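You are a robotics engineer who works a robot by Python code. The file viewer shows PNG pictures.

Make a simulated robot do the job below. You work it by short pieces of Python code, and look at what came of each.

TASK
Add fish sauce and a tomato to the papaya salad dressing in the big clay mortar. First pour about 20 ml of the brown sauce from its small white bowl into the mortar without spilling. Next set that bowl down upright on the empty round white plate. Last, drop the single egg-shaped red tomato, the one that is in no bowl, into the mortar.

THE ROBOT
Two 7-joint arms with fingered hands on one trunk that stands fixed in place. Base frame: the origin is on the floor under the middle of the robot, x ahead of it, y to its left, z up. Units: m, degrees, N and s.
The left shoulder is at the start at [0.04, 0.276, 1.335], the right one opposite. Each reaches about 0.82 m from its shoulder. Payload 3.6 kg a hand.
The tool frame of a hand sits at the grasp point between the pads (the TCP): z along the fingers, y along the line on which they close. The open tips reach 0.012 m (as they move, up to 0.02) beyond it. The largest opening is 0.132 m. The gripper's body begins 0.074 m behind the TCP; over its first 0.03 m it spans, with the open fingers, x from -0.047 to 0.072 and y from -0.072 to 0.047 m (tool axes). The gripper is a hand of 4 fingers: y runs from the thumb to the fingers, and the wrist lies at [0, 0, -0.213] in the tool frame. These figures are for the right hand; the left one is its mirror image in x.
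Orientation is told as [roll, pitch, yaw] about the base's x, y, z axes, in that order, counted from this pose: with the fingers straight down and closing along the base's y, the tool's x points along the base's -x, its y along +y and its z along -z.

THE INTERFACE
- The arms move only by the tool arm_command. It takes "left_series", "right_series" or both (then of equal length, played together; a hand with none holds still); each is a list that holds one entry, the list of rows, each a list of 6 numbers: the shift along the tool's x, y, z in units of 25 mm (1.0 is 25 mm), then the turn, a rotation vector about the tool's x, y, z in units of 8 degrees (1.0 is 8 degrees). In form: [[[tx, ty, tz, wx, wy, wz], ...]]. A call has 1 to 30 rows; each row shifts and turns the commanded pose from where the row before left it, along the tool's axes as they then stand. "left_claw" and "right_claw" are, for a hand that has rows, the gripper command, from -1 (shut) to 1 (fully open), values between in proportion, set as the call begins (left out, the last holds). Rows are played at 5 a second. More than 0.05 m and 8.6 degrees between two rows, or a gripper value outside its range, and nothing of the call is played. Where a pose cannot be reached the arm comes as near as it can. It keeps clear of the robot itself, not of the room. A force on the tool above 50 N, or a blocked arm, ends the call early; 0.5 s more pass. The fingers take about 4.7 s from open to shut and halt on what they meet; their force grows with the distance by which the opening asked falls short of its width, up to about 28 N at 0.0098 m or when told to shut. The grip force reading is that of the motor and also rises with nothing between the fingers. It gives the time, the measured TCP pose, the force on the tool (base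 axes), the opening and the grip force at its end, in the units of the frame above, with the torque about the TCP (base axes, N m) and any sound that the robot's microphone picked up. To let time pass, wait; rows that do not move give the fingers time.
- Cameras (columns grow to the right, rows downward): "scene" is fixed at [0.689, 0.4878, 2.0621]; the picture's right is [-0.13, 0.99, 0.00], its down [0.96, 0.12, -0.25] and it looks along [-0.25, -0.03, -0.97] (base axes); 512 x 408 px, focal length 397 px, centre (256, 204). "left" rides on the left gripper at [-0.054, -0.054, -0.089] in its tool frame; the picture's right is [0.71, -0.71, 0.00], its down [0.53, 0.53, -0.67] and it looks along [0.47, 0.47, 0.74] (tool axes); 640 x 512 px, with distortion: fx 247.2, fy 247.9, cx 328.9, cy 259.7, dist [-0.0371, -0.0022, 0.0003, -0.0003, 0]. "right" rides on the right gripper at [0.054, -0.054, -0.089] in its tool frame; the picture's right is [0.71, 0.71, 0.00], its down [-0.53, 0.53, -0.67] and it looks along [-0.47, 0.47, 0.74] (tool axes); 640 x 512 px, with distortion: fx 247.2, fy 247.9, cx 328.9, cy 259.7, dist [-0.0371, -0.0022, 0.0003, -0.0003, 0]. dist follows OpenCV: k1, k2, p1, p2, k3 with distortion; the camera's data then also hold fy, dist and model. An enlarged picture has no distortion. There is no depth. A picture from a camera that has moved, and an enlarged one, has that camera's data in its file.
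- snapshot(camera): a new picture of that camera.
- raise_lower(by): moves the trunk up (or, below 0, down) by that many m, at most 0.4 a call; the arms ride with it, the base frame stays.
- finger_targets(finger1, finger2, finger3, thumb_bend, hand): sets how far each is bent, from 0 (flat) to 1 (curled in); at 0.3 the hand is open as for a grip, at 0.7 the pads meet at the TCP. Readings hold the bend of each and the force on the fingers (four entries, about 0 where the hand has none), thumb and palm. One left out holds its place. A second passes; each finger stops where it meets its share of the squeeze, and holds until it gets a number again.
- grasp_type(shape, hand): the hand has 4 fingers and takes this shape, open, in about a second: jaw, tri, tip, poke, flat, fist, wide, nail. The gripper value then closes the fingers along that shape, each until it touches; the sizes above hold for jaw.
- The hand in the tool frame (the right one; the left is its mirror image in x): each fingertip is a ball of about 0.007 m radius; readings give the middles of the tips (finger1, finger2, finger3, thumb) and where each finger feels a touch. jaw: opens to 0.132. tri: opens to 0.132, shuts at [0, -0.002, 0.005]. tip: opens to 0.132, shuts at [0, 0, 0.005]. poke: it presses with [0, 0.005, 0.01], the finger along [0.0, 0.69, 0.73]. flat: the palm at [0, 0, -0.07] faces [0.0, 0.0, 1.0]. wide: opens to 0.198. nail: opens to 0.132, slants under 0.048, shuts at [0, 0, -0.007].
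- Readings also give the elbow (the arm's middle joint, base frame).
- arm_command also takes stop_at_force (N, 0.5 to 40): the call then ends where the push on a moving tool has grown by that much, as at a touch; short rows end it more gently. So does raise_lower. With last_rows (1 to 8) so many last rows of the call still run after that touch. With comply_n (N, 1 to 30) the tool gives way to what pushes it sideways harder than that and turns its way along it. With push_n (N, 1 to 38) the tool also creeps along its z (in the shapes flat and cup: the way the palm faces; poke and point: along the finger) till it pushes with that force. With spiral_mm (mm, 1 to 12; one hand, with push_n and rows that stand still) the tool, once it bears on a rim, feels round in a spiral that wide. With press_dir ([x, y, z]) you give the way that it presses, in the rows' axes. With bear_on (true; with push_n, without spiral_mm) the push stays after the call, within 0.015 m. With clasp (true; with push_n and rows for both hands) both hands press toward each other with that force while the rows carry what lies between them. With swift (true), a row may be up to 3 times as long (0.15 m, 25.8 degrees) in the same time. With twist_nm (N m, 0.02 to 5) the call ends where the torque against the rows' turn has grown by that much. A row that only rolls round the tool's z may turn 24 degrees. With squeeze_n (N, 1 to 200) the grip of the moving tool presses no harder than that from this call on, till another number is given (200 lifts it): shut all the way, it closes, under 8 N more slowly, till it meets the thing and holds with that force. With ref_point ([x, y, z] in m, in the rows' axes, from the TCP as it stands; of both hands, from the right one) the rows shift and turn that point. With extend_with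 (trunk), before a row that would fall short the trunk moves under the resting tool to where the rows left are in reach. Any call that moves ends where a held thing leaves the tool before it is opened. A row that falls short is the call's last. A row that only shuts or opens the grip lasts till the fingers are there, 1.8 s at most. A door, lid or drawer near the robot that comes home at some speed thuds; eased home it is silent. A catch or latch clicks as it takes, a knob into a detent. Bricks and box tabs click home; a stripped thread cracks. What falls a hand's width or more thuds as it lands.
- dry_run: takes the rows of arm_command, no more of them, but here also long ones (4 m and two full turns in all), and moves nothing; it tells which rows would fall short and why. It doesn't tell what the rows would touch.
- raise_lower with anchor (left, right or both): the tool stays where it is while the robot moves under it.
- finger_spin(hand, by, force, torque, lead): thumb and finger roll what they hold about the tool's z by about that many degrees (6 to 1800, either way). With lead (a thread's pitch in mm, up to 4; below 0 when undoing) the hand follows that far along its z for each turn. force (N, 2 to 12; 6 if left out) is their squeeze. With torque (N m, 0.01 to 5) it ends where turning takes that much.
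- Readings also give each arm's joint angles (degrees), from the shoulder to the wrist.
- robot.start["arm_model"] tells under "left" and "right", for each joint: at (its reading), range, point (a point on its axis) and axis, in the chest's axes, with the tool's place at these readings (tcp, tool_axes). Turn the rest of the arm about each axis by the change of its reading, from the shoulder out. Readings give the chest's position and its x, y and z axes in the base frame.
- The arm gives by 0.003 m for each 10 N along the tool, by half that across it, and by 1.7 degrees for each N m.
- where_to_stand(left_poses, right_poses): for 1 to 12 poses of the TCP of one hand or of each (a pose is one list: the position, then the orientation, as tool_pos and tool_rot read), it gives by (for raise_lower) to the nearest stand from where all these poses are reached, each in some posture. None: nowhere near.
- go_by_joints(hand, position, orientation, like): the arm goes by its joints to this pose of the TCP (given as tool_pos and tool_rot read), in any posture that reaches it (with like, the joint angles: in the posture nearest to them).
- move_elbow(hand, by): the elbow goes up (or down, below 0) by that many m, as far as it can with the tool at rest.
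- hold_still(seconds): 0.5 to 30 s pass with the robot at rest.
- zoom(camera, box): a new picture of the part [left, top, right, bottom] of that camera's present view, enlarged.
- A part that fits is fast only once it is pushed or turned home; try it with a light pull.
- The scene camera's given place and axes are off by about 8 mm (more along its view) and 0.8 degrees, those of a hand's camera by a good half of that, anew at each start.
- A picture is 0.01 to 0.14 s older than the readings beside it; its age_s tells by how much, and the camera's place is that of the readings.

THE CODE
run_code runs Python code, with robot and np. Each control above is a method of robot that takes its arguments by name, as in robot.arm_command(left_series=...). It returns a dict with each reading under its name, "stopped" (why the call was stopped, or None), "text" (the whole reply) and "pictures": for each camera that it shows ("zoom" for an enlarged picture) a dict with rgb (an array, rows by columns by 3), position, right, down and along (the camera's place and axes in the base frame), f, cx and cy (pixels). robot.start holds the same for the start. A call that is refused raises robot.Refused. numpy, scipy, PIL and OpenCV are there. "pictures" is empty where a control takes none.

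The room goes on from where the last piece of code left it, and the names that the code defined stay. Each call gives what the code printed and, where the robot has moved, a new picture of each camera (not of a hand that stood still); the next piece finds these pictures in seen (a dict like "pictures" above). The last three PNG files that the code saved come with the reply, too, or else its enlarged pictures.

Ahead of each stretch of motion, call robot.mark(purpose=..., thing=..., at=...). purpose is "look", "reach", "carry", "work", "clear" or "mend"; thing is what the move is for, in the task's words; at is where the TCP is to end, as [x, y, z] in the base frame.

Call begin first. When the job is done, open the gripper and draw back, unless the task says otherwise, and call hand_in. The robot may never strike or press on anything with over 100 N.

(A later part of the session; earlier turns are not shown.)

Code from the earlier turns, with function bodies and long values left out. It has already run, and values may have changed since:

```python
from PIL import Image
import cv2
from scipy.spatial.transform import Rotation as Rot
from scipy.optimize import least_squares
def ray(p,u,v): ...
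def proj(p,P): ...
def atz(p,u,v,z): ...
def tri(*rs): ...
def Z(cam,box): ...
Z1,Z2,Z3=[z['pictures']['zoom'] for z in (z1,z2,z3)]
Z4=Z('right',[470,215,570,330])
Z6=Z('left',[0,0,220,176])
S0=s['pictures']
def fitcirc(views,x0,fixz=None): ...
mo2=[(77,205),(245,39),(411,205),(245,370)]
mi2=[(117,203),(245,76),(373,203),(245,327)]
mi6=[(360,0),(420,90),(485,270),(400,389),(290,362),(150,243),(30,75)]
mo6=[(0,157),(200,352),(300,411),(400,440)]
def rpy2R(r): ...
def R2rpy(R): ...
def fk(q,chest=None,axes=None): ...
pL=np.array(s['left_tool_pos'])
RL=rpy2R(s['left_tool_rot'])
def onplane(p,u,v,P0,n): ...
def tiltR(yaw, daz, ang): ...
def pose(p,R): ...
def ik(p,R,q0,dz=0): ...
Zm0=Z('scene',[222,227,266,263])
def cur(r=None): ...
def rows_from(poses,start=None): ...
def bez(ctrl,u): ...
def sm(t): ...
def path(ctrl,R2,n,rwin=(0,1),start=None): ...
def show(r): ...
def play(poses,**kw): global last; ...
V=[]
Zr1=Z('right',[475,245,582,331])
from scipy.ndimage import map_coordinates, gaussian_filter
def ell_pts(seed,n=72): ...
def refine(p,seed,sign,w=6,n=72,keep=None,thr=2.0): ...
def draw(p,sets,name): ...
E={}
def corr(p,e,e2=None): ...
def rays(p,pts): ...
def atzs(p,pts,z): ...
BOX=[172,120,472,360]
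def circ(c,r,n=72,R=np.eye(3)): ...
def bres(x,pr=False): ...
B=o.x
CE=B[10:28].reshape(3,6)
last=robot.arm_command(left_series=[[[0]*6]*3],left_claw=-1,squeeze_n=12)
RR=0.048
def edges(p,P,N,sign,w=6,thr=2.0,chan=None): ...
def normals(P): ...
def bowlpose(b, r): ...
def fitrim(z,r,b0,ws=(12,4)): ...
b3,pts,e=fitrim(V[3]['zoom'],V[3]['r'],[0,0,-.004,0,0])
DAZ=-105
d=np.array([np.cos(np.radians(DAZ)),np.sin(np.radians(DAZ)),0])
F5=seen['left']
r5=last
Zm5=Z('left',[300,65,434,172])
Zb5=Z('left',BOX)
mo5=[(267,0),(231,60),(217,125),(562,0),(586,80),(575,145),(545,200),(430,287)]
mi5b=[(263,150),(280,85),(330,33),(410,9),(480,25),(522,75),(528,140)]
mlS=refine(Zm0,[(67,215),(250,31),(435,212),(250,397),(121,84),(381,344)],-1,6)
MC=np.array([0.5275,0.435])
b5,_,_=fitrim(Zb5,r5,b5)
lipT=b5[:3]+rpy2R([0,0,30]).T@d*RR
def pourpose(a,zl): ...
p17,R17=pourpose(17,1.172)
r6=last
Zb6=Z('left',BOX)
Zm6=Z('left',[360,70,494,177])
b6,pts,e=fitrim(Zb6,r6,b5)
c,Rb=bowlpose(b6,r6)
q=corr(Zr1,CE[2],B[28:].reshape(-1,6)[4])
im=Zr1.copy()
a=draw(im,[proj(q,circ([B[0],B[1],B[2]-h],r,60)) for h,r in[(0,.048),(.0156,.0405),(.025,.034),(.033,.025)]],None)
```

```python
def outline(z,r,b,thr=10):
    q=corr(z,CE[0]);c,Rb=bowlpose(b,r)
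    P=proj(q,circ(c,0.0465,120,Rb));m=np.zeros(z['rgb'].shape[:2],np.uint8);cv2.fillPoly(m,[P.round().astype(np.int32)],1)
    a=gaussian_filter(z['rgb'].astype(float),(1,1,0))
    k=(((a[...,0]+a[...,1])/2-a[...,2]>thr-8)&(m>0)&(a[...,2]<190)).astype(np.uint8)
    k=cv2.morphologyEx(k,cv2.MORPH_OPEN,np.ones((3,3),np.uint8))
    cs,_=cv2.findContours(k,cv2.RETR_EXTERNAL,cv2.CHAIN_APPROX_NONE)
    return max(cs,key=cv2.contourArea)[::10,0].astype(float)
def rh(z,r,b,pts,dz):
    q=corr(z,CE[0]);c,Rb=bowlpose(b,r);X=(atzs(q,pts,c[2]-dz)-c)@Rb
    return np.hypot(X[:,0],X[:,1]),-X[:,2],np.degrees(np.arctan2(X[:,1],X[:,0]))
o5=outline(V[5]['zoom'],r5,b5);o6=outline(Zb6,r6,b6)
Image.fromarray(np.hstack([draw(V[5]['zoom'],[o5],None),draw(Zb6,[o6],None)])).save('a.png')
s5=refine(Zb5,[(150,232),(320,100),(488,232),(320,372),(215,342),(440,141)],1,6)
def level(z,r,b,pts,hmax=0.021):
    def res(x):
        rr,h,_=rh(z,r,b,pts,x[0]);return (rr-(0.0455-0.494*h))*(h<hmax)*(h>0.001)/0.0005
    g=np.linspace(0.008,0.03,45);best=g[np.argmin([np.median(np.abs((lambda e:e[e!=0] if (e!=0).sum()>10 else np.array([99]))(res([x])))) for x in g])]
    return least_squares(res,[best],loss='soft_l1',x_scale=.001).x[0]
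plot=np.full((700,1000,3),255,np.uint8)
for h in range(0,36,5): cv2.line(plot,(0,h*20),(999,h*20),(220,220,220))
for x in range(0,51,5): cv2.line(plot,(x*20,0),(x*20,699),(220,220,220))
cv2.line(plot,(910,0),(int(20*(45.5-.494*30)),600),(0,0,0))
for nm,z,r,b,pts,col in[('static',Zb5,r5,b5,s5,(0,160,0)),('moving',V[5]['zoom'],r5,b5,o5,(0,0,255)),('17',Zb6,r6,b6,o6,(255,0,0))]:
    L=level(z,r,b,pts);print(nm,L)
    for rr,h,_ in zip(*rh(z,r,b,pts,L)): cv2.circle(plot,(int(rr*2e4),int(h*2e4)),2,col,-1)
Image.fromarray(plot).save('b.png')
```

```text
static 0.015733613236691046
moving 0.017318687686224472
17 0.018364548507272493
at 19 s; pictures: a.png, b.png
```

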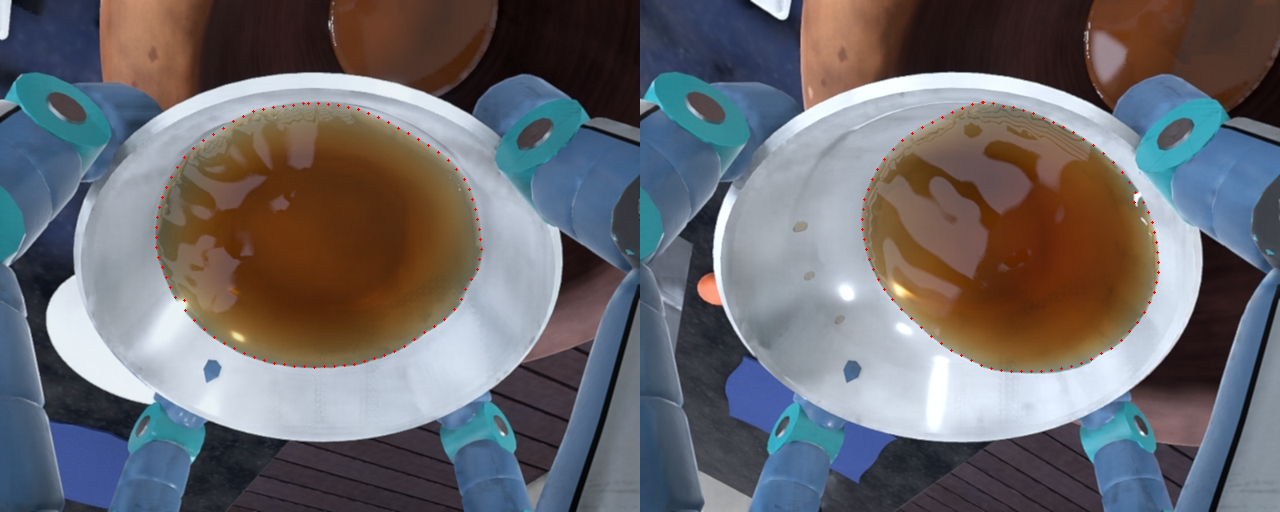

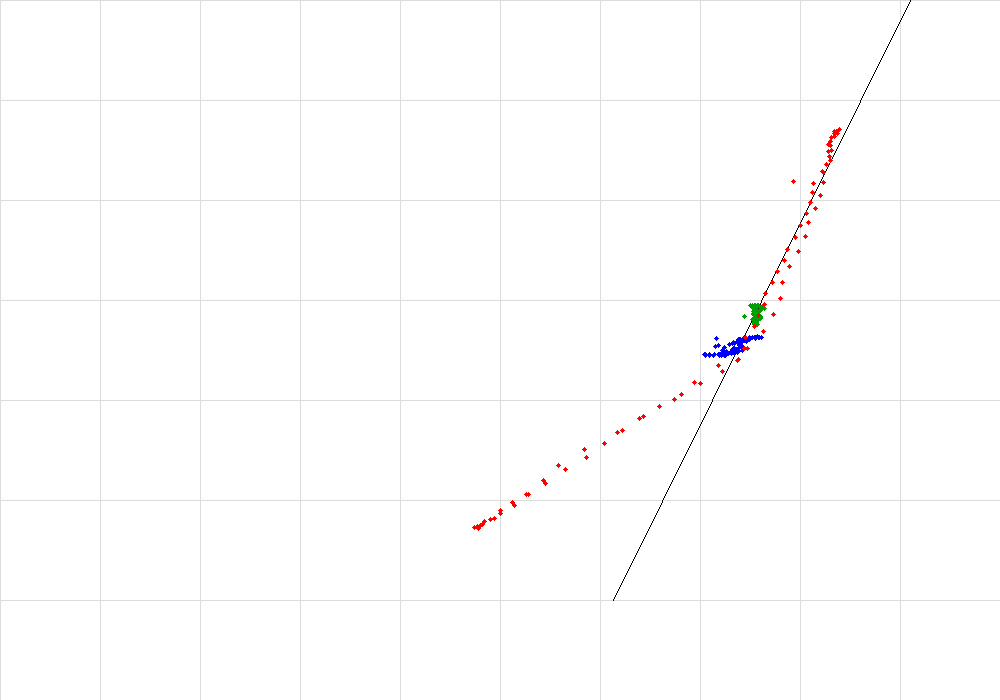

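```python
gx,gy=np.meshgrid(np.arange(-46,46.01,.5),np.arange(-46,46.01,.5));gr=np.hypot(gx,gy)
PA=[(0,45.5),(17.5,37.2),(26.5,23.7),(28.5,20.5),(28.6,0)]
PB=[(0,45.5),(19,36.5),(30.5,22),(30.6,0)]
def vol(prof,ang,L):
    hs,rs=np.array(prof).T;hb=np.interp(gr,rs[::-1],hs[::-1],right=-99)
    a=np.radians(ang);ht=np.maximum((L-gx*np.sin(a))/np.cos(a),-3)
    return np.maximum(hb-ht,0).sum()*.25/1000
for pr in (PA,PB):
    print(vol(pr,0,15.7),vol(pr,0,17.3),vol(pr,16.84,18.36))
    print([(a,round(vol(pr,a,45.5*np.sin(np.radians(a))),1)) for a in range(18,46,2)])
```

```text
37.76974689127762 30.636073294389472 29.021403713370972
[(18, np.float64(47.9)), (20, np.float64(41.7)), (22, np.float64(36.1)), (24, np.float64(30.9)), (26, np.float64(26.3)), (28, np.float64(22.3)), (30, np.float64(18.8)), (32, np.float64(15.8)), (34, np.float64(13.2)), (36, np.float64(11.0)), (38, np.float64(9.0)), (40, np.float64(7.4)), (42, np.float64(5.9)), (44, np.float64(4.7))]
46.00571327440836 38.86819097689686 35.92633926285927
[(18, np.float64(55.5)), (20, np.float64(48.9)), (22, np.float64(42.8)), (24, np.float64(37.2)), (26, np.float64(31.9)), (28, np.float64(27.3)), (30, np.float64(23.3)), (32, np.float64(19.7)), (34, np.float64(16.7)), (36, np.float64(14.0)), (38, np.float64(11.6)), (40, np.float64(9.6)), (42, np.float64(7.8)), (44, np.float64(6.3))]
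at 19 s; pictures: none, as the robot has not moved
```

```python
LOG=[]
def measure(b0,name='a.png'):
    z=Z('left',BOX);b,_,e=fitrim(z,last,b0);c,Rb=bowlpose(b,last);ang=np.degrees(np.arccos(Rb[2,2]))
    f=robot.snapshot(camera='left')['pictures']['left']
    u,v=proj(corr(f,CE[0]),[*MC,0.976])[0];zm=Z('left',[int(u-70),int(v-56),int(u+70),int(v+56)])
    ol=outline(z,last,b);L=level(z,last,b,ol,0.017)
    print('tilt',ang,'L',L*1000,'b',b,'volA',vol(PA,ang,L*1000),'volB',vol(PB,ang,L*1000))
    LOG.append(dict(r=last,z=z,zm=zm,b=b,ol=ol,L=L,ang=ang,f=f))
    Image.fromarray(np.hstack([draw(z,[ol],None),zm['rgb']])).save(name)
    return b
p,R=pourpose(28,1.160)
ps=path([p],R,14);ps+=[ps[-1]]*4
play(ps)
b7=measure(b6)
```

```text
stopped None
clock 23.4
left_tool_pos [0.5389, 0.4768, 1.1769]
left_tool_rot [20.4, -19.4, 26.7]
left_ft_force [-0.7, 0.9, -0.1]
left_mean force [0.08, 0.0, -1.19]
left_moment [0.01, 0.02, -0.03]
left_finger_gap 0.0819
left_finger_force 11.3
left_shape jaw
left_bend [0.45, 0.47, 0.46, 0.45]
left_finger forces [9.0, 11.3, 11.4, 0.0, 10.9, 0.0]
left_fingertips [[-0.0478, -0.0002, 0.0053], [-0.0004, 0.0448, 0.0048], [0.0458, -0.0006, 0.0049], [0.0001, -0.0497, 0.0055]]
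left_touch [[-0.0446, 0.0009, 0.0041], [0.0003, 0.0418, 0.003], [0.0433, -0.0012, 0.0027], [0.0002, -0.0478, -0.0081]]
left_joint angles [98.3, 71.2, -80.0, 78.1, -101.1, 104.0, -37.1]
left_elbow [0.2509, 0.4906, 1.3162]
chest position [0.004, 0.0005, 1.1931]
tilt 27.81927731507904 L 20.593887916435964 b [ 0.0004 -0.0014 -0.0065  0.0034 -0.0022] volA 24.820074242475805 volB 30.085146626366775
at 27 s; pictures: scene, left, a.png
```

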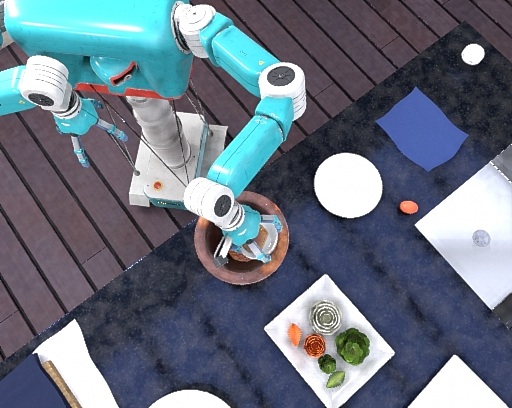

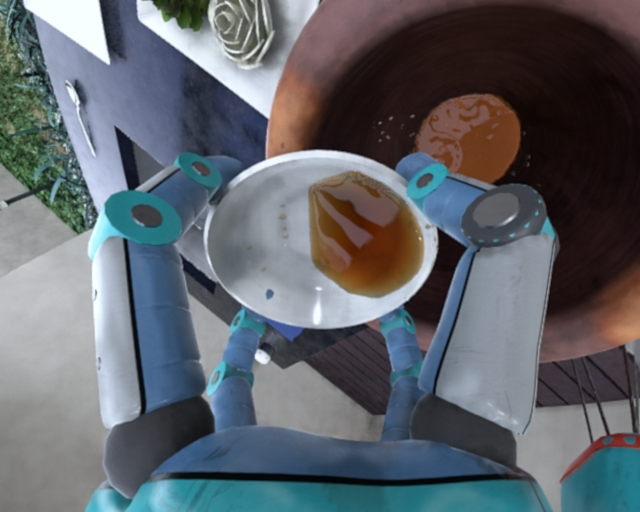

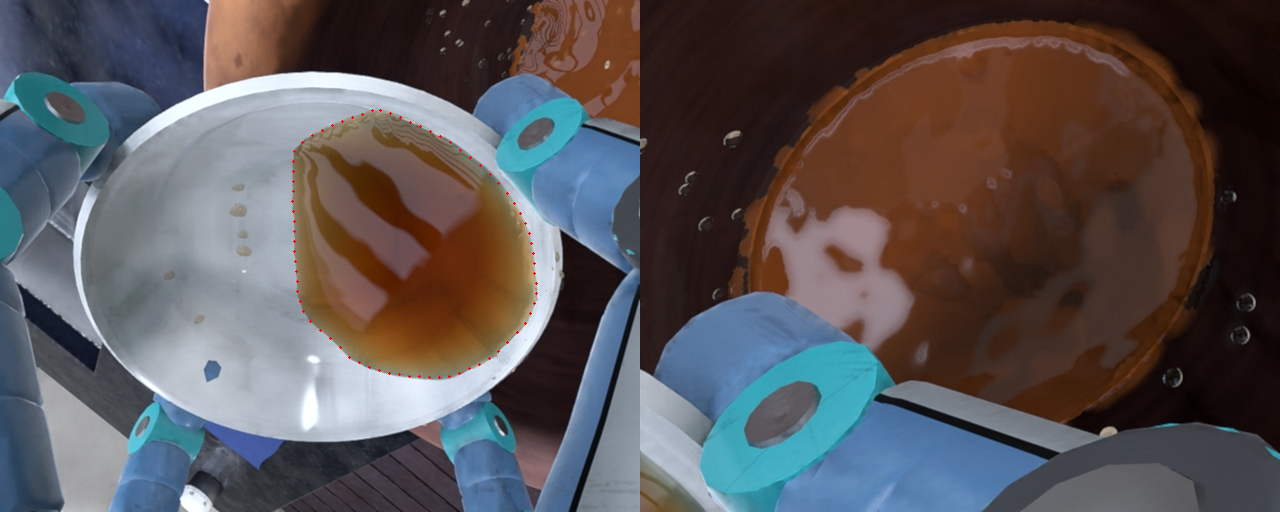

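```python
b8=measure(b7,'c.png')
plot=np.full((700,1000,3),255,np.uint8)
for h in range(0,36,5): cv2.line(plot,(0,h*20),(999,h*20),(220,220,220))
for x in range(0,51,5): cv2.line(plot,(x*20,0),(x*20,699),(220,220,220))
cv2.line(plot,(910,0),(int(20*(45.5-.494*30)),600),(0,0,0))
g=LOG[-1]
for z,r,b,pts,L,col in[(Zb5,r5,b5,s5,.0157,(0,160,0)),(V[5]['zoom'],r5,b5,o5,.0173,(0,0,255)),(Zb6,r6,b6,o6,.01836,(255,0,0)),(g['z'],g['r'],g['b'],g['ol'],.0206,(200,0,200)),(g['z'],g['r'],g['b'],g['ol'],.0225,(0,200,200)),(g['z'],g['r'],g['b'],g['ol'],.0245,(200,140,0))]:
    for rr,h,_ in zip(*rh(z,r,b,pts,L)): cv2.circle(plot,(int(rr*2e4),int(h*2e4)),2,col,-1)
Image.fromarray(plot).save('b.png')
zl=Z('left',[365,205,472,291]);Image.fromarray(zl['rgb']).save('d.png')
```

```text
tilt 27.632530043006323 L 21.28331032258891 b [ 0.0003 -0.0015 -0.0064  0.0042  0.0015] volA 22.371725742910268 volB 27.452358752492646
at 34 s; pictures: c.png, b.png, d.png
```

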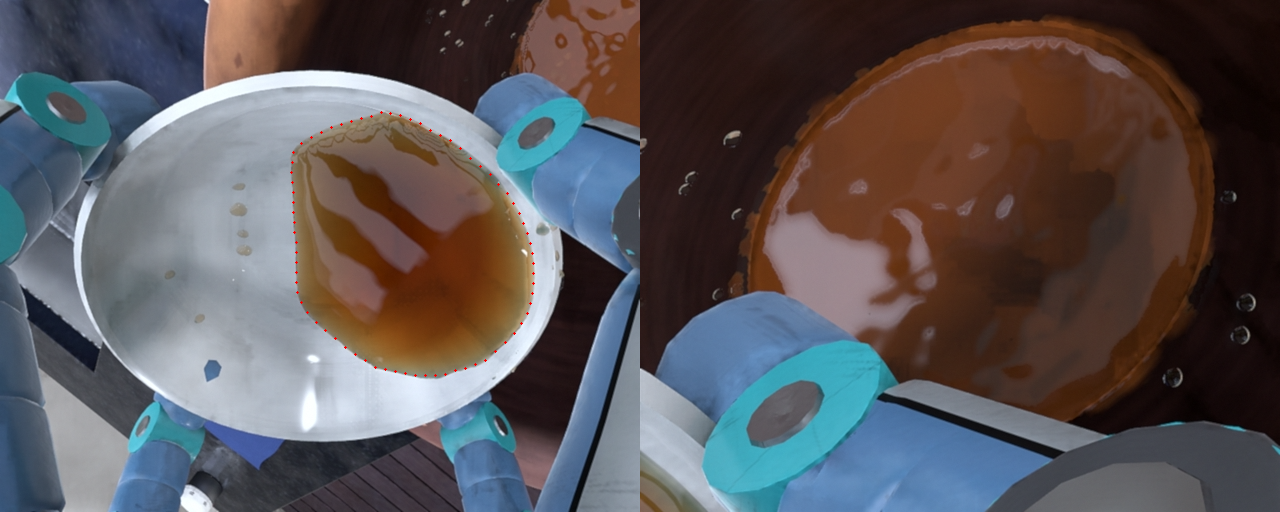

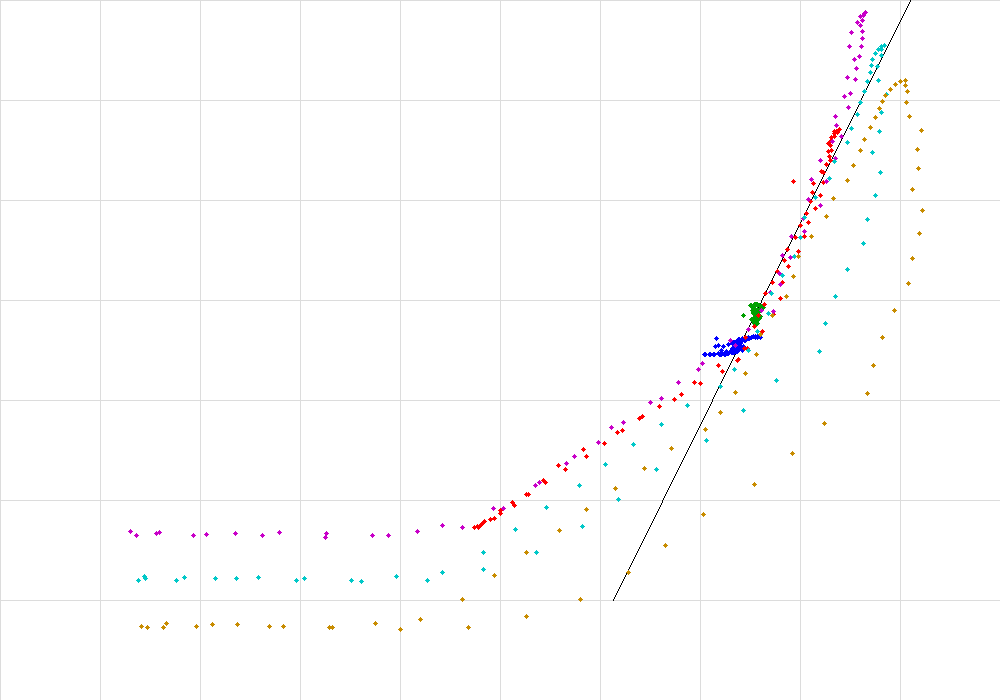

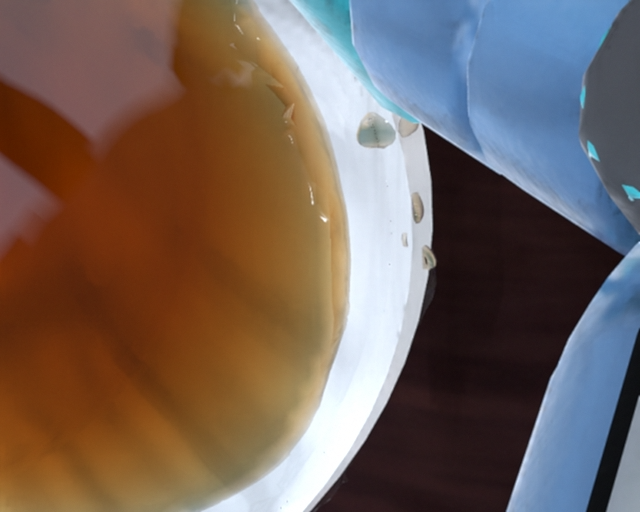

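```python
def symlevel(z,r,b,pts):
    q=corr(z,CE[0]);c,Rb=bowlpose(b,r);n=Rb[:,2]
    dd=n[:2]/np.linalg.norm(n[:2]) if n[2]<0.99 else d[:2];e=np.array([-dd[1],dd[0]])
    out=[]
    Ls=np.arange(.012,.03,.001)
    for L in Ls:
        X=(atzs(q,pts,c[2]-L)-c)[:,:2]*1000;M=cv2.moments(np.c_[X@dd,X@e].astype(np.float32))
        out.append((M['m01']/M['m00'],M['m00'],M['m10']/M['m00']))
    out=np.array(out);i=np.argsort(out[:,0])
    return [np.interp(0,out[i,0],v[i]) for v in(Ls,out[:,1],out[:,2])]
plot=np.full((700,1000,3),255,np.uint8)
for h in range(0,36,5): cv2.line(plot,(0,h*20),(999,h*20),(220,220,220))
for x in range(0,51,5): cv2.line(plot,(x*20,0),(x*20,699),(220,220,220))
cv2.line(plot,(910,0),(int(20*(45.5-.494*30)),600),(0,0,0))
b5m,_,_=fitrim(V[5]['zoom'],r5,b5)
for z,r,b,pts,col in[(V[3]['zoom'],V[3]['r'],b3,E['liq3'][1],(0,60,0)),(Zb5,r5,b5,s5,(0,160,0)),(V[5]['zoom'],r5,b5m,o5,(0,0,255)),(Zb6,r6,b6,o6,(255,0,0))]+[(g['z'],g['r'],g['b'],g['ol'],cc) for g,cc in zip(LOG,[(200,0,200),(0,200,200)])]:
    L,A,xc=symlevel(z,r,b,pts);print(np.degrees(np.arccos(bowlpose(b,r)[1][2,2])),L,A,xc)
    for rr,h,_ in zip(*rh(z,r,b,pts,L)): cv2.circle(plot,(int(rr*2e4),int(h*2e4)),2,col,-1)
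Image.fromarray(plot).save('b.png')
m5=refine(Zm5,[(127,310),(330,72),(497,250),(440,410),(200,130),(440,113)],-1,6,keep=lambda u,v:v<390)
m6=refine(Zm6,[(101,330),(355,75),(538,245),(480,410),(200,138),(470,116)],-1,6,keep=lambda u,v:v<390)
for zl_ in (0.974,0.977):
  for z,pts in[(Zm5,m5),(Zm6,m6),(LOG[-1]['zm'],[(109,270),(150,150),(250,60),(385,22),(500,62),(573,185),(545,310),(460,400)])]:
    print(fitcirc([(corr(z,CE[0]),pts)],[.52,.42,1.0,.04],zl_))
```

```text
0.1340162539686345 0.01589415188922971 4485.818066819196 0.005532129583210313
0.7124016401206581 0.016029660351535368 4514.655593496717 0.027115972462481704
0.7123538513180684 0.016888342031968442 4206.57337100452 -0.4448959112035381
16.83817336366897 0.018245992827830747 3836.6178828347993 4.032012605223911
27.81927731507904 0.020127000052354564 3227.3700956249595 8.22129100384047
27.632530043006323 0.020550948610956597 3174.0946497092514 8.101546617494009
(array([0.5274, 0.4329, 0.974 , 0.0448]), np.float64(0.00031462396725353886))
(array([0.5281, 0.4338, 0.974 , 0.0447]), np.float64(0.0003361063796606091))
(array([0.5268, 0.434 , 0.974 , 0.0442]), np.float64(0.0003619482674985964))
(array([0.5282, 0.4331, 0.977 , 0.0444]), np.float64(0.00031152208611962814))
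(array([0.5288, 0.4338, 0.977 , 0.0442]), np.float64(0.00033256430934278433))
(array([0.5275, 0.4338, 0.977 , 0.0437]), np.float64(0.00035799557910476187))
at 34 s; pictures: b.png
```

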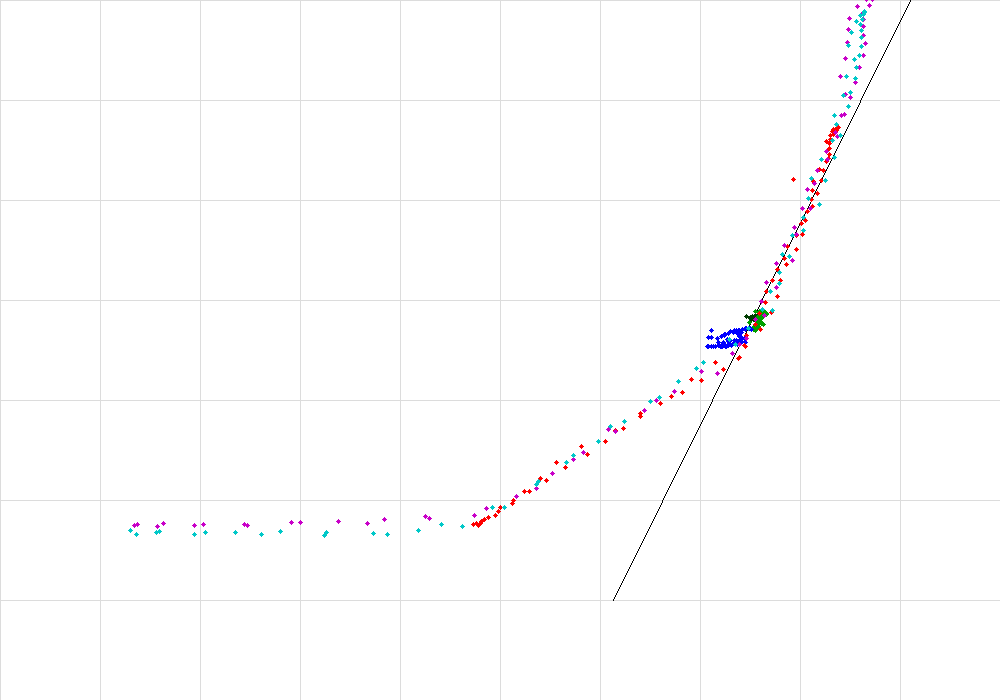

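```python
zs=[Z('left',[195,145,355,325]) for i in range(3)]
g=np.mean([z['rgb'].astype(float).mean(2) for z in zs],0)
a=gaussian_filter(g,1.5)-gaussian_filter(g,10)
im=np.repeat(np.clip(128+a*20,0,255).astype(np.uint8)[...,None],3,2)
c,Rb=bowlpose(b8,last);q=corr(zs[0],CE[0])
im2=draw({'rgb':im},[proj(q,circ(c-Rb[:,2]*h/1000,r/1000,50,Rb)) for h,r in[(0,45.5),(17.5,37.2),(26.5,23.5)]],None)
Image.fromarray(np.hstack([im,im2])).resize((1920,768)).save('a.png')
Image.fromarray(np.clip((g-150)*3,0,255).astype(np.uint8)).resize((1280,1024)).save('b.png')
```

```text
at 38 s; pictures: a.png, b.png
```

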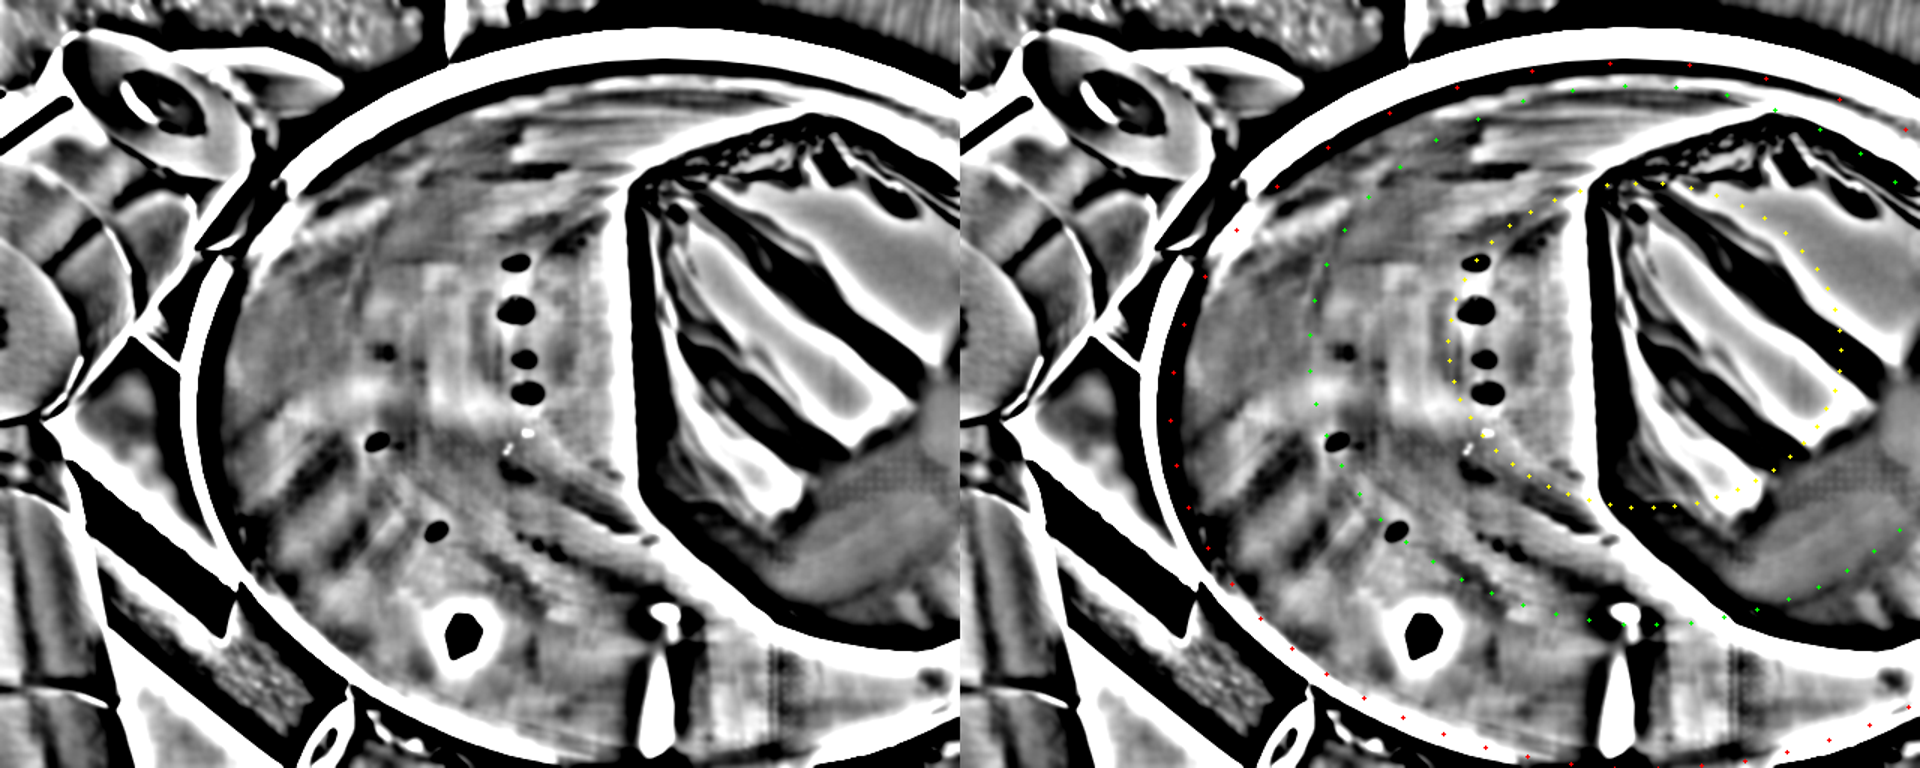

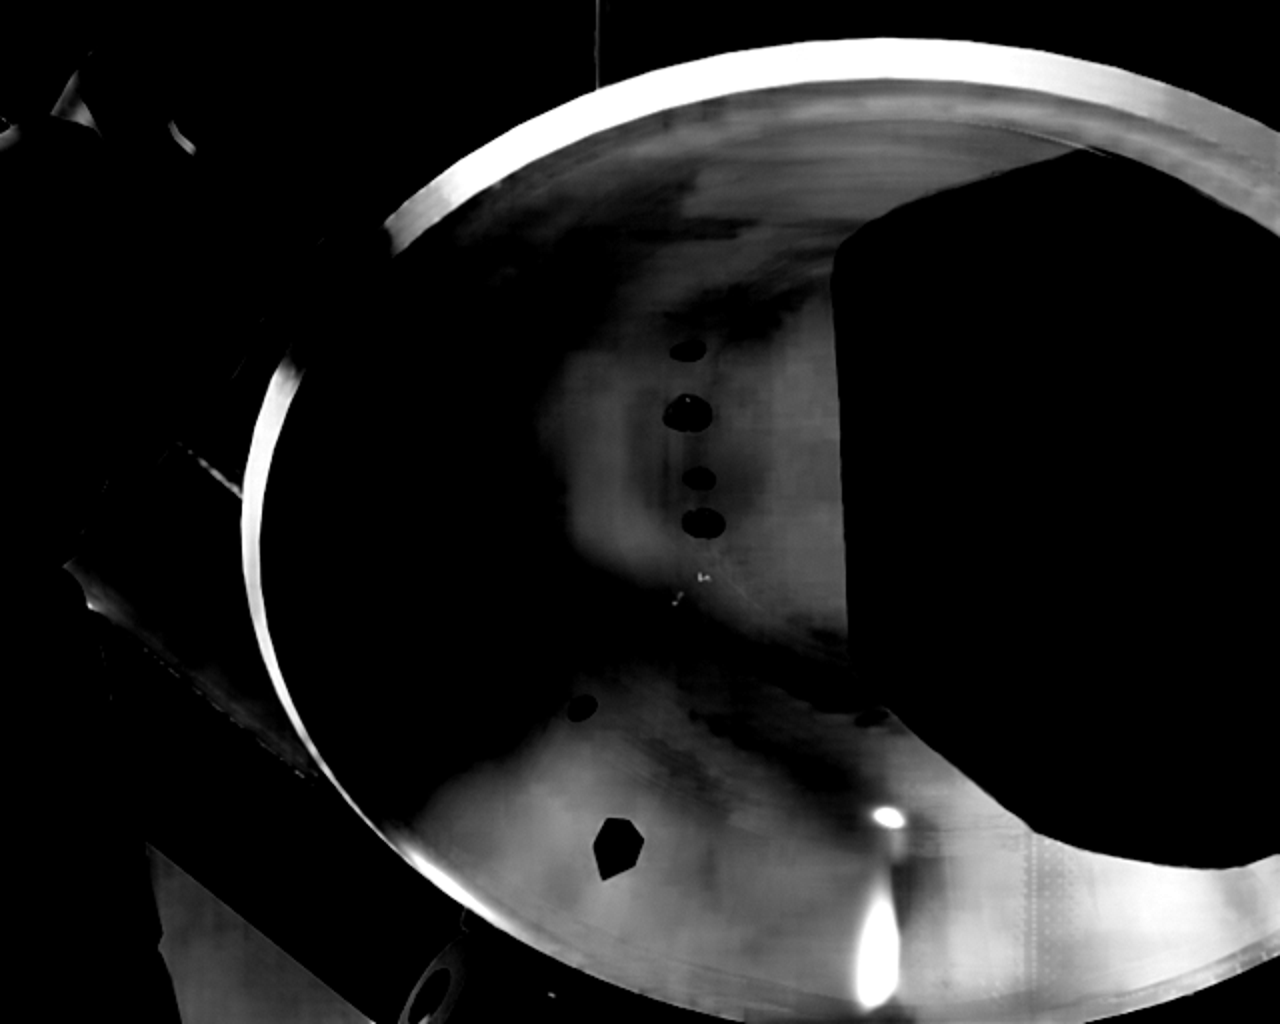

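```python
PC=[(0,45.5),(17.3,37.3),(26.5,23.5),(26.6,0)]
print(vol(PC,0,15.8),vol(PC,0,16.9),vol(PC,16.84,18.25),vol(PC,27.7,20.4))
print([(a,float(round(vol(PC,a,45.5*np.sin(np.radians(a))-0.6),1))) for a in range(28,41)])
p,R=pourpose(35.5,1.156)
ps=path([p],R,14);ps+=[ps[-1]]*6
play(ps)
b9=measure(b8)
g=LOG[-1];L,A,xc=symlevel(g['z'],g['r'],g['b'],g['ol']);print(L,A,xc,vol(PC,g['ang'],L*1000))
```

```text
33.90845405840879 28.98359617233243 26.178061322077724 23.025355665784705
[(28, 22.0), (29, 20.3), (30, 18.7), (31, 17.2), (32, 15.9), (33, 14.6), (34, 13.4), (35, 12.3), (36, 11.3), (37, 10.4), (38, 9.5), (39, 8.7), (40, 7.9)]
stopped None
clock 45.5
left_tool_pos [0.536, 0.4735, 1.1801]
left_tool_rot [27.0, -24.6, 24.2]
left_ft_force [0.6, -0.1, -1.6]
left_mean force [-0.1, 0.01, -0.94]
left_moment [0.0, -0.04, 0.02]
left_finger_gap 0.0823
left_finger_force 11.4
left_shape jaw
left_bend [0.45, 0.47, 0.46, 0.44]
left_finger forces [8.2, 11.4, 10.9, 0.1, 10.6, 0.1]
left_fingertips [[-0.0485, 0.0003, 0.006], [-0.0004, 0.0448, 0.0048], [0.0458, -0.0006, 0.0049], [0.0001, -0.0497, 0.0055]]
left_touch [[-0.0448, 0.0015, 0.0041], [0.0005, 0.0422, 0.0033], [0.0426, -0.001, 0.0025], [0.001, -0.0478, -0.0076]]
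left_joint angles [99.1, 71.0, -82.1, 83.9, -107.1, 105.5, -32.7]
left_elbow [0.2498, 0.4916, 1.3156]
chest position [0.0039, 0.0005, 1.1931]
tilt 35.715937633646185 L 27.425912043040643 b [-0.0004 -0.0011 -0.0055  0.0067 -0.0023] volA 9.376249842343658 volB 12.200959419899018
0.026795554979096633 2097.1079237848567 10.192417202467796 9.764225670062455
at 49 s; pictures: scene, left, a.png
```

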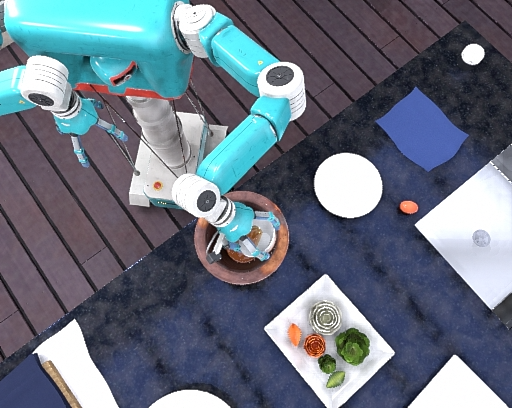

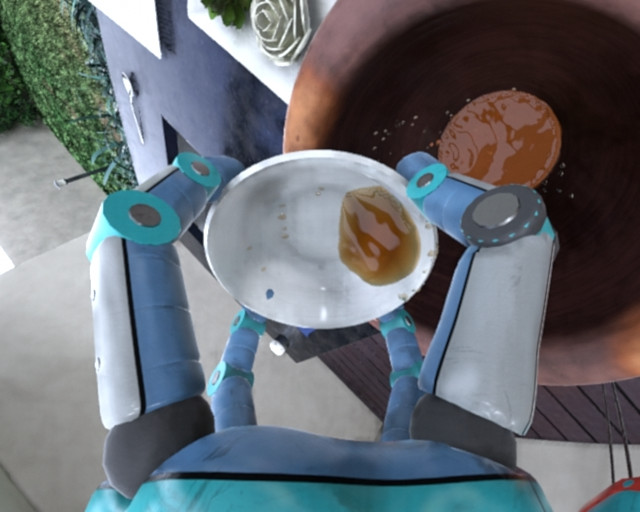

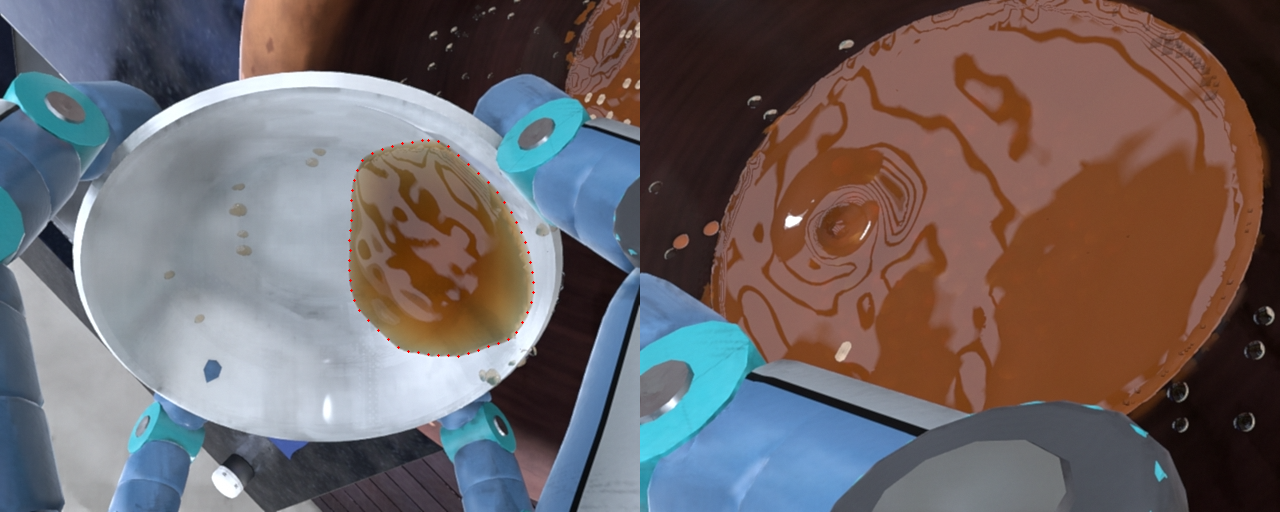

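```python
tgt=np.r_[MC,1.195]-0.02*d
robot.mark(purpose='work',thing='small white bowl, levelled over the mortar',at=[float(x) for x in tgt])
p0,_=cur()
ps=path([p0+[0,0,0.01],tgt],rpy2R([0,0,30]),12);ps+=[ps[-1]]*4
play(ps)
b10=measure(b9)
g=LOG[-1];L,A,xc=symlevel(g['z'],g['r'],g['b'],g['ol']);print(L,A,np.sqrt(A/np.pi),xc,vol(PC,g['ang'],L*1000))
```

```text
stopped None
clock 53.8
left_tool_pos [0.5329, 0.455, 1.1948]
left_tool_rot [-0.1, 0.1, 29.8]
left_ft_force [0.4, 1.1, -1.2]
left_mean force [0.16, 0.02, -1.12]
left_moment [0.02, 0.01, 0.03]
left_finger_gap 0.0821
left_finger_force 12.1
left_shape jaw
left_bend [0.45, 0.47, 0.46, 0.45]
left_finger forces [8.3, 11.1, 10.9, 0.0, 10.2, 0.0]
left_fingertips [[-0.0485, 0.0003, 0.006], [-0.0004, 0.0448, 0.0048], [0.0458, -0.0006, 0.0049], [0.0001, -0.0497, 0.0055]]
left_touch [[-0.0441, 0.0011, 0.0045], [-0.0005, 0.0419, 0.003], [0.0431, -0.0006, 0.0028], [0.0003, -0.0481, -0.0083]]
left_joint angles [97.0, 68.3, -71.6, 57.4, -81.4, 108.9, -48.4]
left_elbow [0.2587, 0.48, 1.3115]
chest position [0.004, 0.0005, 1.1931]
tilt 2.1088940170354173 L 31.0 b [-0.0003 -0.0002 -0.0049  0.0348  0.0027] volA 0.0 volB 0.02565857526471943
0.026687106545967024 2137.91945191377 26.086795460707403 1.9943933183534457 0.19665346507961162
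at 58 s; pictures: scene, left, a.png
```

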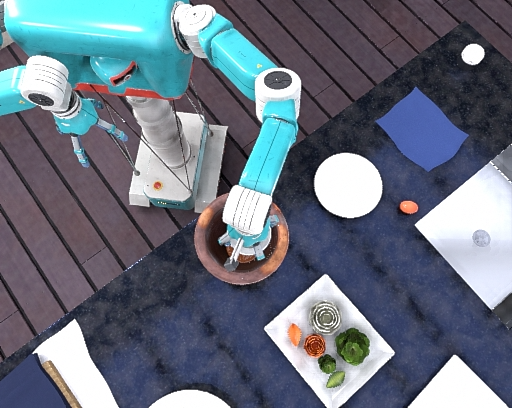

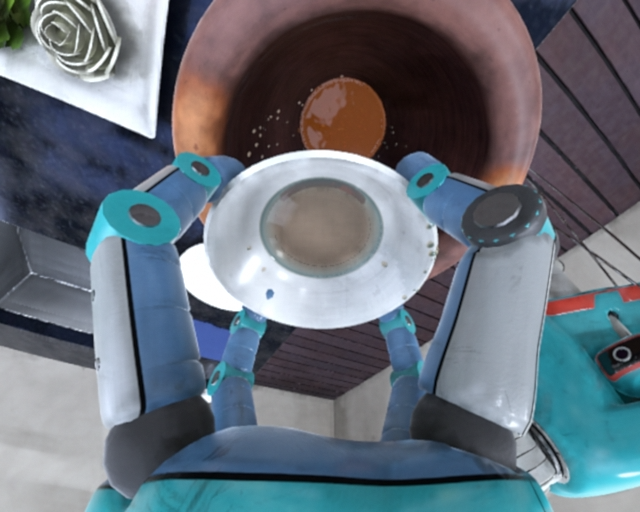

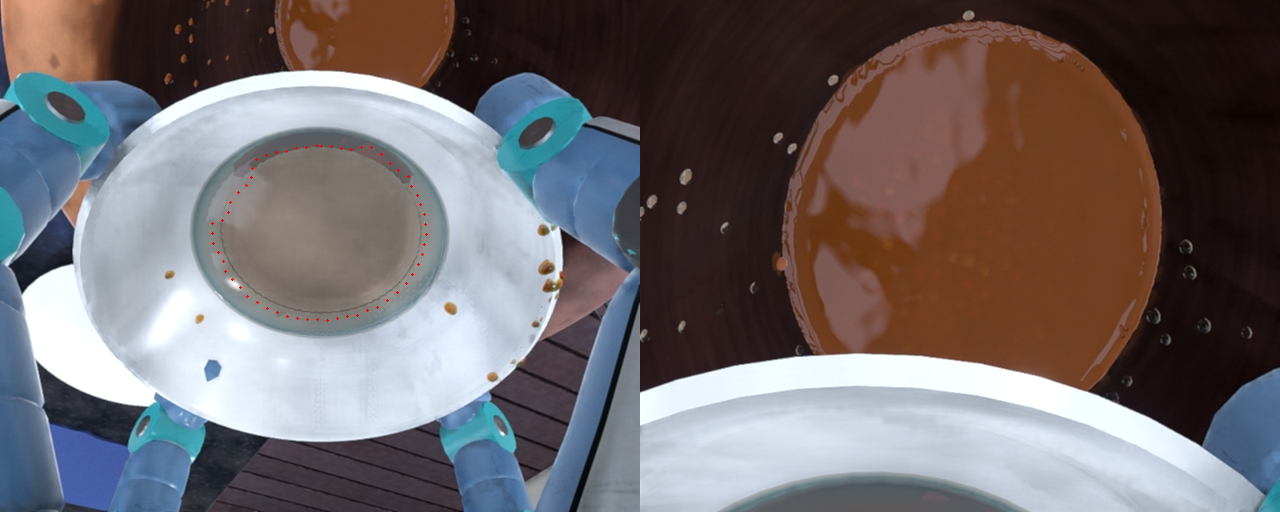

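```python
z=Z('left',BOX);r10=last
def fitrim2(z,r,b0):
    q=corr(z,CE[0]);b=np.array(b0,float)
    for w in (6,3):
        c,Rb=bowlpose(b,r);P=proj(q,circ(c,RR,180,Rb));pts=edges(z,P,normals(P),-1,w,4,chan=2)
        u,v=pts.T
        k=((v<105)|((v>425)&(u>215)&(u<435))|((v>205)&(v<262)&(u<100))|((u>500)&(v>240)&(v<375)))
        pts=pts[k];o,D=rays(q,pts)
        def res(b):
            c,Rb=bowlpose(b,r);n=Rb[:,2];X=o+D*(((c-o)@n)/(D@n))[:,None]
            return (np.linalg.norm(X-c,axis=1)-RR)/0.0001
        oo=least_squares(res,b,loss='cauchy',x_scale=[.001]*3+[.02]*2);b=oo.x
    return b,pts
b10,pts=fitrim2(z,last,b9);print(b10,bowlpose(b10,last))
s10=refine(z,[(191,232),(320,128),(449,232),(320,337),(230,305),(410,158)],1,6)
draw(z,[pts,s10],'a.png')
L,A,xc=symlevel(z,last,b10,s10);print(L,np.sqrt(A/np.pi),xc,vol(PC,0,L*1000))
b5b,_=fitrim2(Zb5,r5,b5);L0,A0,xc=symlevel(Zb5,r5,b5b,s5);print(L0,np.sqrt(A0/np.pi),xc,vol(PC,0,L0*1000))
print('poured',vol(PC,0,L0*1000)-vol(PC,0,L*1000),'with meniscus',vol(PC,0,L0*1000+1)-vol(PC,0,L*1000+1))
g=LOG[-1];m10=refine(g['zm'],[(142,240),(345,20),(522,210),(470,370),(210,75),(460,70)],-1,6,keep=lambda u,v:v<340)
print(fitcirc([(corr(g['zm'],CE[0]),m10)],[.52,.42,1.0,.04],0.977))
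```

```text
[-0.0012 -0.0037 -0.0058  0.0007  0.0018] (array([0.5358, 0.4524, 1.2006]), array([[ 0.8678, -0.497 ,  0.0019],
       [ 0.497 ,  0.8678,  0.0038],
       [-0.0035, -0.0024,  1.    ]]))
0.021415371473337844 30.085013417149938 -0.2882996009470811 12.05211409953146
0.016039959785327514 37.90228427633545 0.016813697645014388 32.82320637403299
poured 20.771092274501534 with meniscus 19.214813944992002
(array([0.5289, 0.4327, 0.977 , 0.0474]), np.float64(0.00011444312715507542))
at 61 s; pictures: a.png
```

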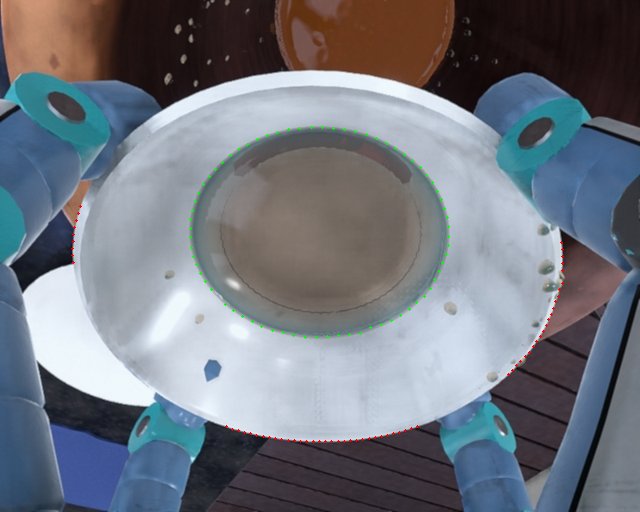

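```python
def fitrim2(z,r,b0):
    q=corr(z,CE[0]);b=np.array(b0,float)
    for w in (8,4):
        c,Rb=bowlpose(b,r);P=proj(q,circ(c,RR,180,Rb));pts=edges(z,P,normals(P),-1,w,4,chan=2)
        u,v=pts.T
        k=((v<105)|((v>425)&(u>215)&(u<435))|((v>205)&(v<262)&(u<100))|((u>500)&(v>240)&(v<375)))
        pts=pts[k];o,D=rays(q,pts)
        def res(b):
            c,Rb=bowlpose(b,r);n=Rb[:,2];X=o+D*(((c-o)@n)/(D@n))[:,None]
            return (np.linalg.norm(X-c,axis=1)-RR)/0.0002
        oo=least_squares(res,b,loss='soft_l1',x_scale=[.001]*3+[.02]*2);b=oo.x
    return b,pts
b10,pts=fitrim2(z,last,b9);print(b10,bowlpose(b10,last),len(pts))
L,A,xc=symlevel(z,last,b10,s10);print(L,np.sqrt(A/np.pi),xc,vol(PC,0,L*1000))
b5b,_=fitrim2(Zb5,r5,b5);L0,A0,xc=symlevel(Zb5,r5,b5b,s5);print(L0,np.sqrt(A0/np.pi),xc,vol(PC,0,L0*1000))
print('poured',vol(PC,0,L0*1000)-vol(PC,0,L*1000),'with meniscus',vol(PC,0,L0*1000+1)-vol(PC,0,L*1000+1))
Zs=Z('scene',[190,120,440,300])
Zp=Z('right',[470,265,590,361])
Zt=Z('scene',[388,191,428,223])
```

```text
[-0.     -0.0014 -0.0063  0.0371 -0.0239] (array([0.5336, 0.4538, 1.2011]), array([[ 0.8673, -0.4963, -0.0385],
       [ 0.4973,  0.8673,  0.0227],
       [ 0.0221, -0.0388,  0.999 ]])) 66
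0.02518918329754308 31.08361301742139 0.4152376944127953 2.5276314271656637
0.016039237469399954 37.89871149205146 0.024648437261299633 32.82646419944527
poured 30.298832772279606 with meniscus 27.76276832090701
at 65 s; pictures: 104_zoom.png, 105_zoom.png, 106_zoom.png
```

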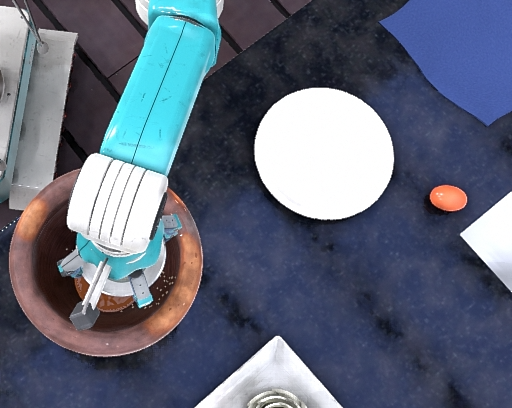

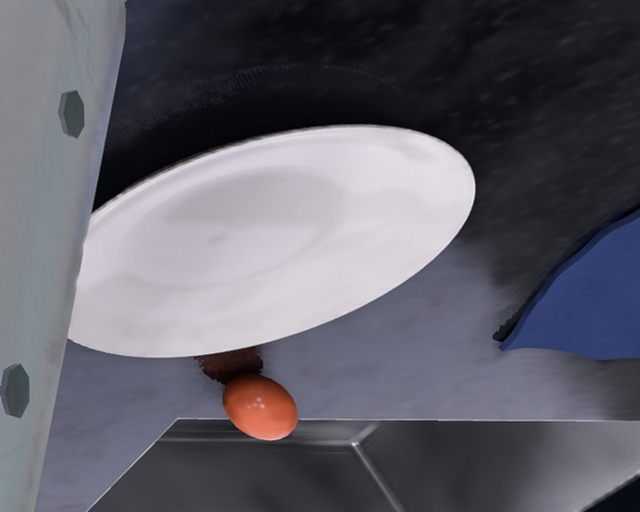

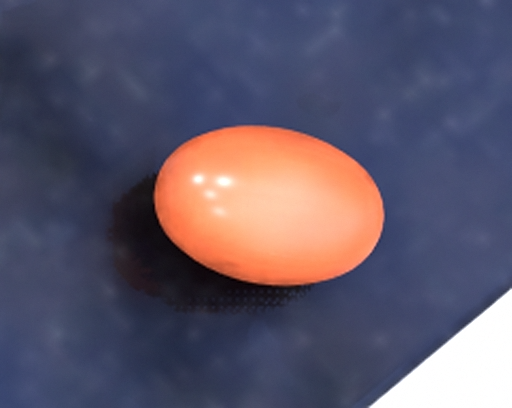

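```python
def camtool(p):
    # tool pose implied by a left-hand picture
    C=np.c_[p['right'],p['down'],p['along']];C0=np.c_[S0['left']['right'],S0['left']['down'],S0['left']['along']]
    R=Rot.from_matrix(C@C0.T@RL).as_matrix();return p['position']-R@RL.T@(S0['left']['position']-pL),R
pp,RRr=camtool(z);print(pp,R2rpy(RRr),cur()[0],last['left_tool_rot'])
def fitrim3(z,r,b0):
    q=corr(z,CE[0])
    kp=lambda u,v:((v<105)|((v>425)&(u>215)&(u<435))|((v>205)&(v<262)&(u<100))|((u>500)&(v>240)&(v<375)))
    pts=refine(z,[(74,255),(315,71),(562,255),(318,441),(200,95),(500,380)],-1,7,180,keep=kp)
    o,D=rays(q,pts)
    def res(b):
        c,Rb=bowlpose(b,r);n=Rb[:,2];X=o+D*(((c-o)@n)/(D@n))[:,None]
        return (np.linalg.norm(X-c,axis=1)-RR)/0.0002
    oo=least_squares(res,b0,loss='soft_l1',x_scale=[.001]*3+[.02]*2)
    return oo.x,pts,np.abs(oo.fun).mean()
b10,pts,e=fitrim3(z,r10,b9);print(b10,bowlpose(b10,r10),len(pts),e)
L,A,xc=symlevel(z,r10,b10,s10);print(L,np.sqrt(A/np.pi),xc,vol(PC,0,L*1000))
print('poured',vol(PC,0,L0*1000)-vol(PC,0,L*1000),'with meniscus',vol(PC,0,L0*1000+1)-vol(PC,0,L*1000+1))
draw(z,[pts,s10],'a.png');
print('tomato',tri(ray(corr(Zt,CE[1]),268,205),ray(corr(Zp,CE[2]),260,407),ray(corr(Z4,CE[2]),227,428)))
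print('plate flat',[fitcirc([(corr(Zp,CE[2]),[(113,255),(170,195),(280,168),(343,205),(290,258),(170,287)])],[.3,.7,.93,.05],zz_)[0] for zz_ in(.92,.925,.93)])
```

```text
[0.5356 0.4524 1.1937] [-0.154   0.1361 29.9314] [0.5329 0.455  1.1948] [-0.1, 0.1, 29.8]
[-0.0011 -0.0035 -0.0059  0.0035 -0.0013] (array([0.5356, 0.4525, 1.2007]), array([[ 0.8678, -0.497 , -0.0022],
       [ 0.497 ,  0.8677,  0.0048],
       [-0.0005, -0.0053,  1.    ]])) 92 0.22385890015790375
0.021734531058690148 30.159749012940722 -0.2665152650989868 11.095621356522575
poured 21.730842842922694 with meniscus 20.083969511203854
tomato (array([0.3482, 0.8946, 0.9369]), [np.float64(0.0002532148370225222), np.float64(0.0017042333099787693), np.float64(0.0018559619838388536)])
plate flat [array([0.3054, 0.7185, 0.92  , 0.0532]), array([0.3052, 0.7093, 0.925 , 0.0525]), array([0.305 , 0.7001, 0.93  , 0.0518])]
at 65 s; pictures: a.png
```

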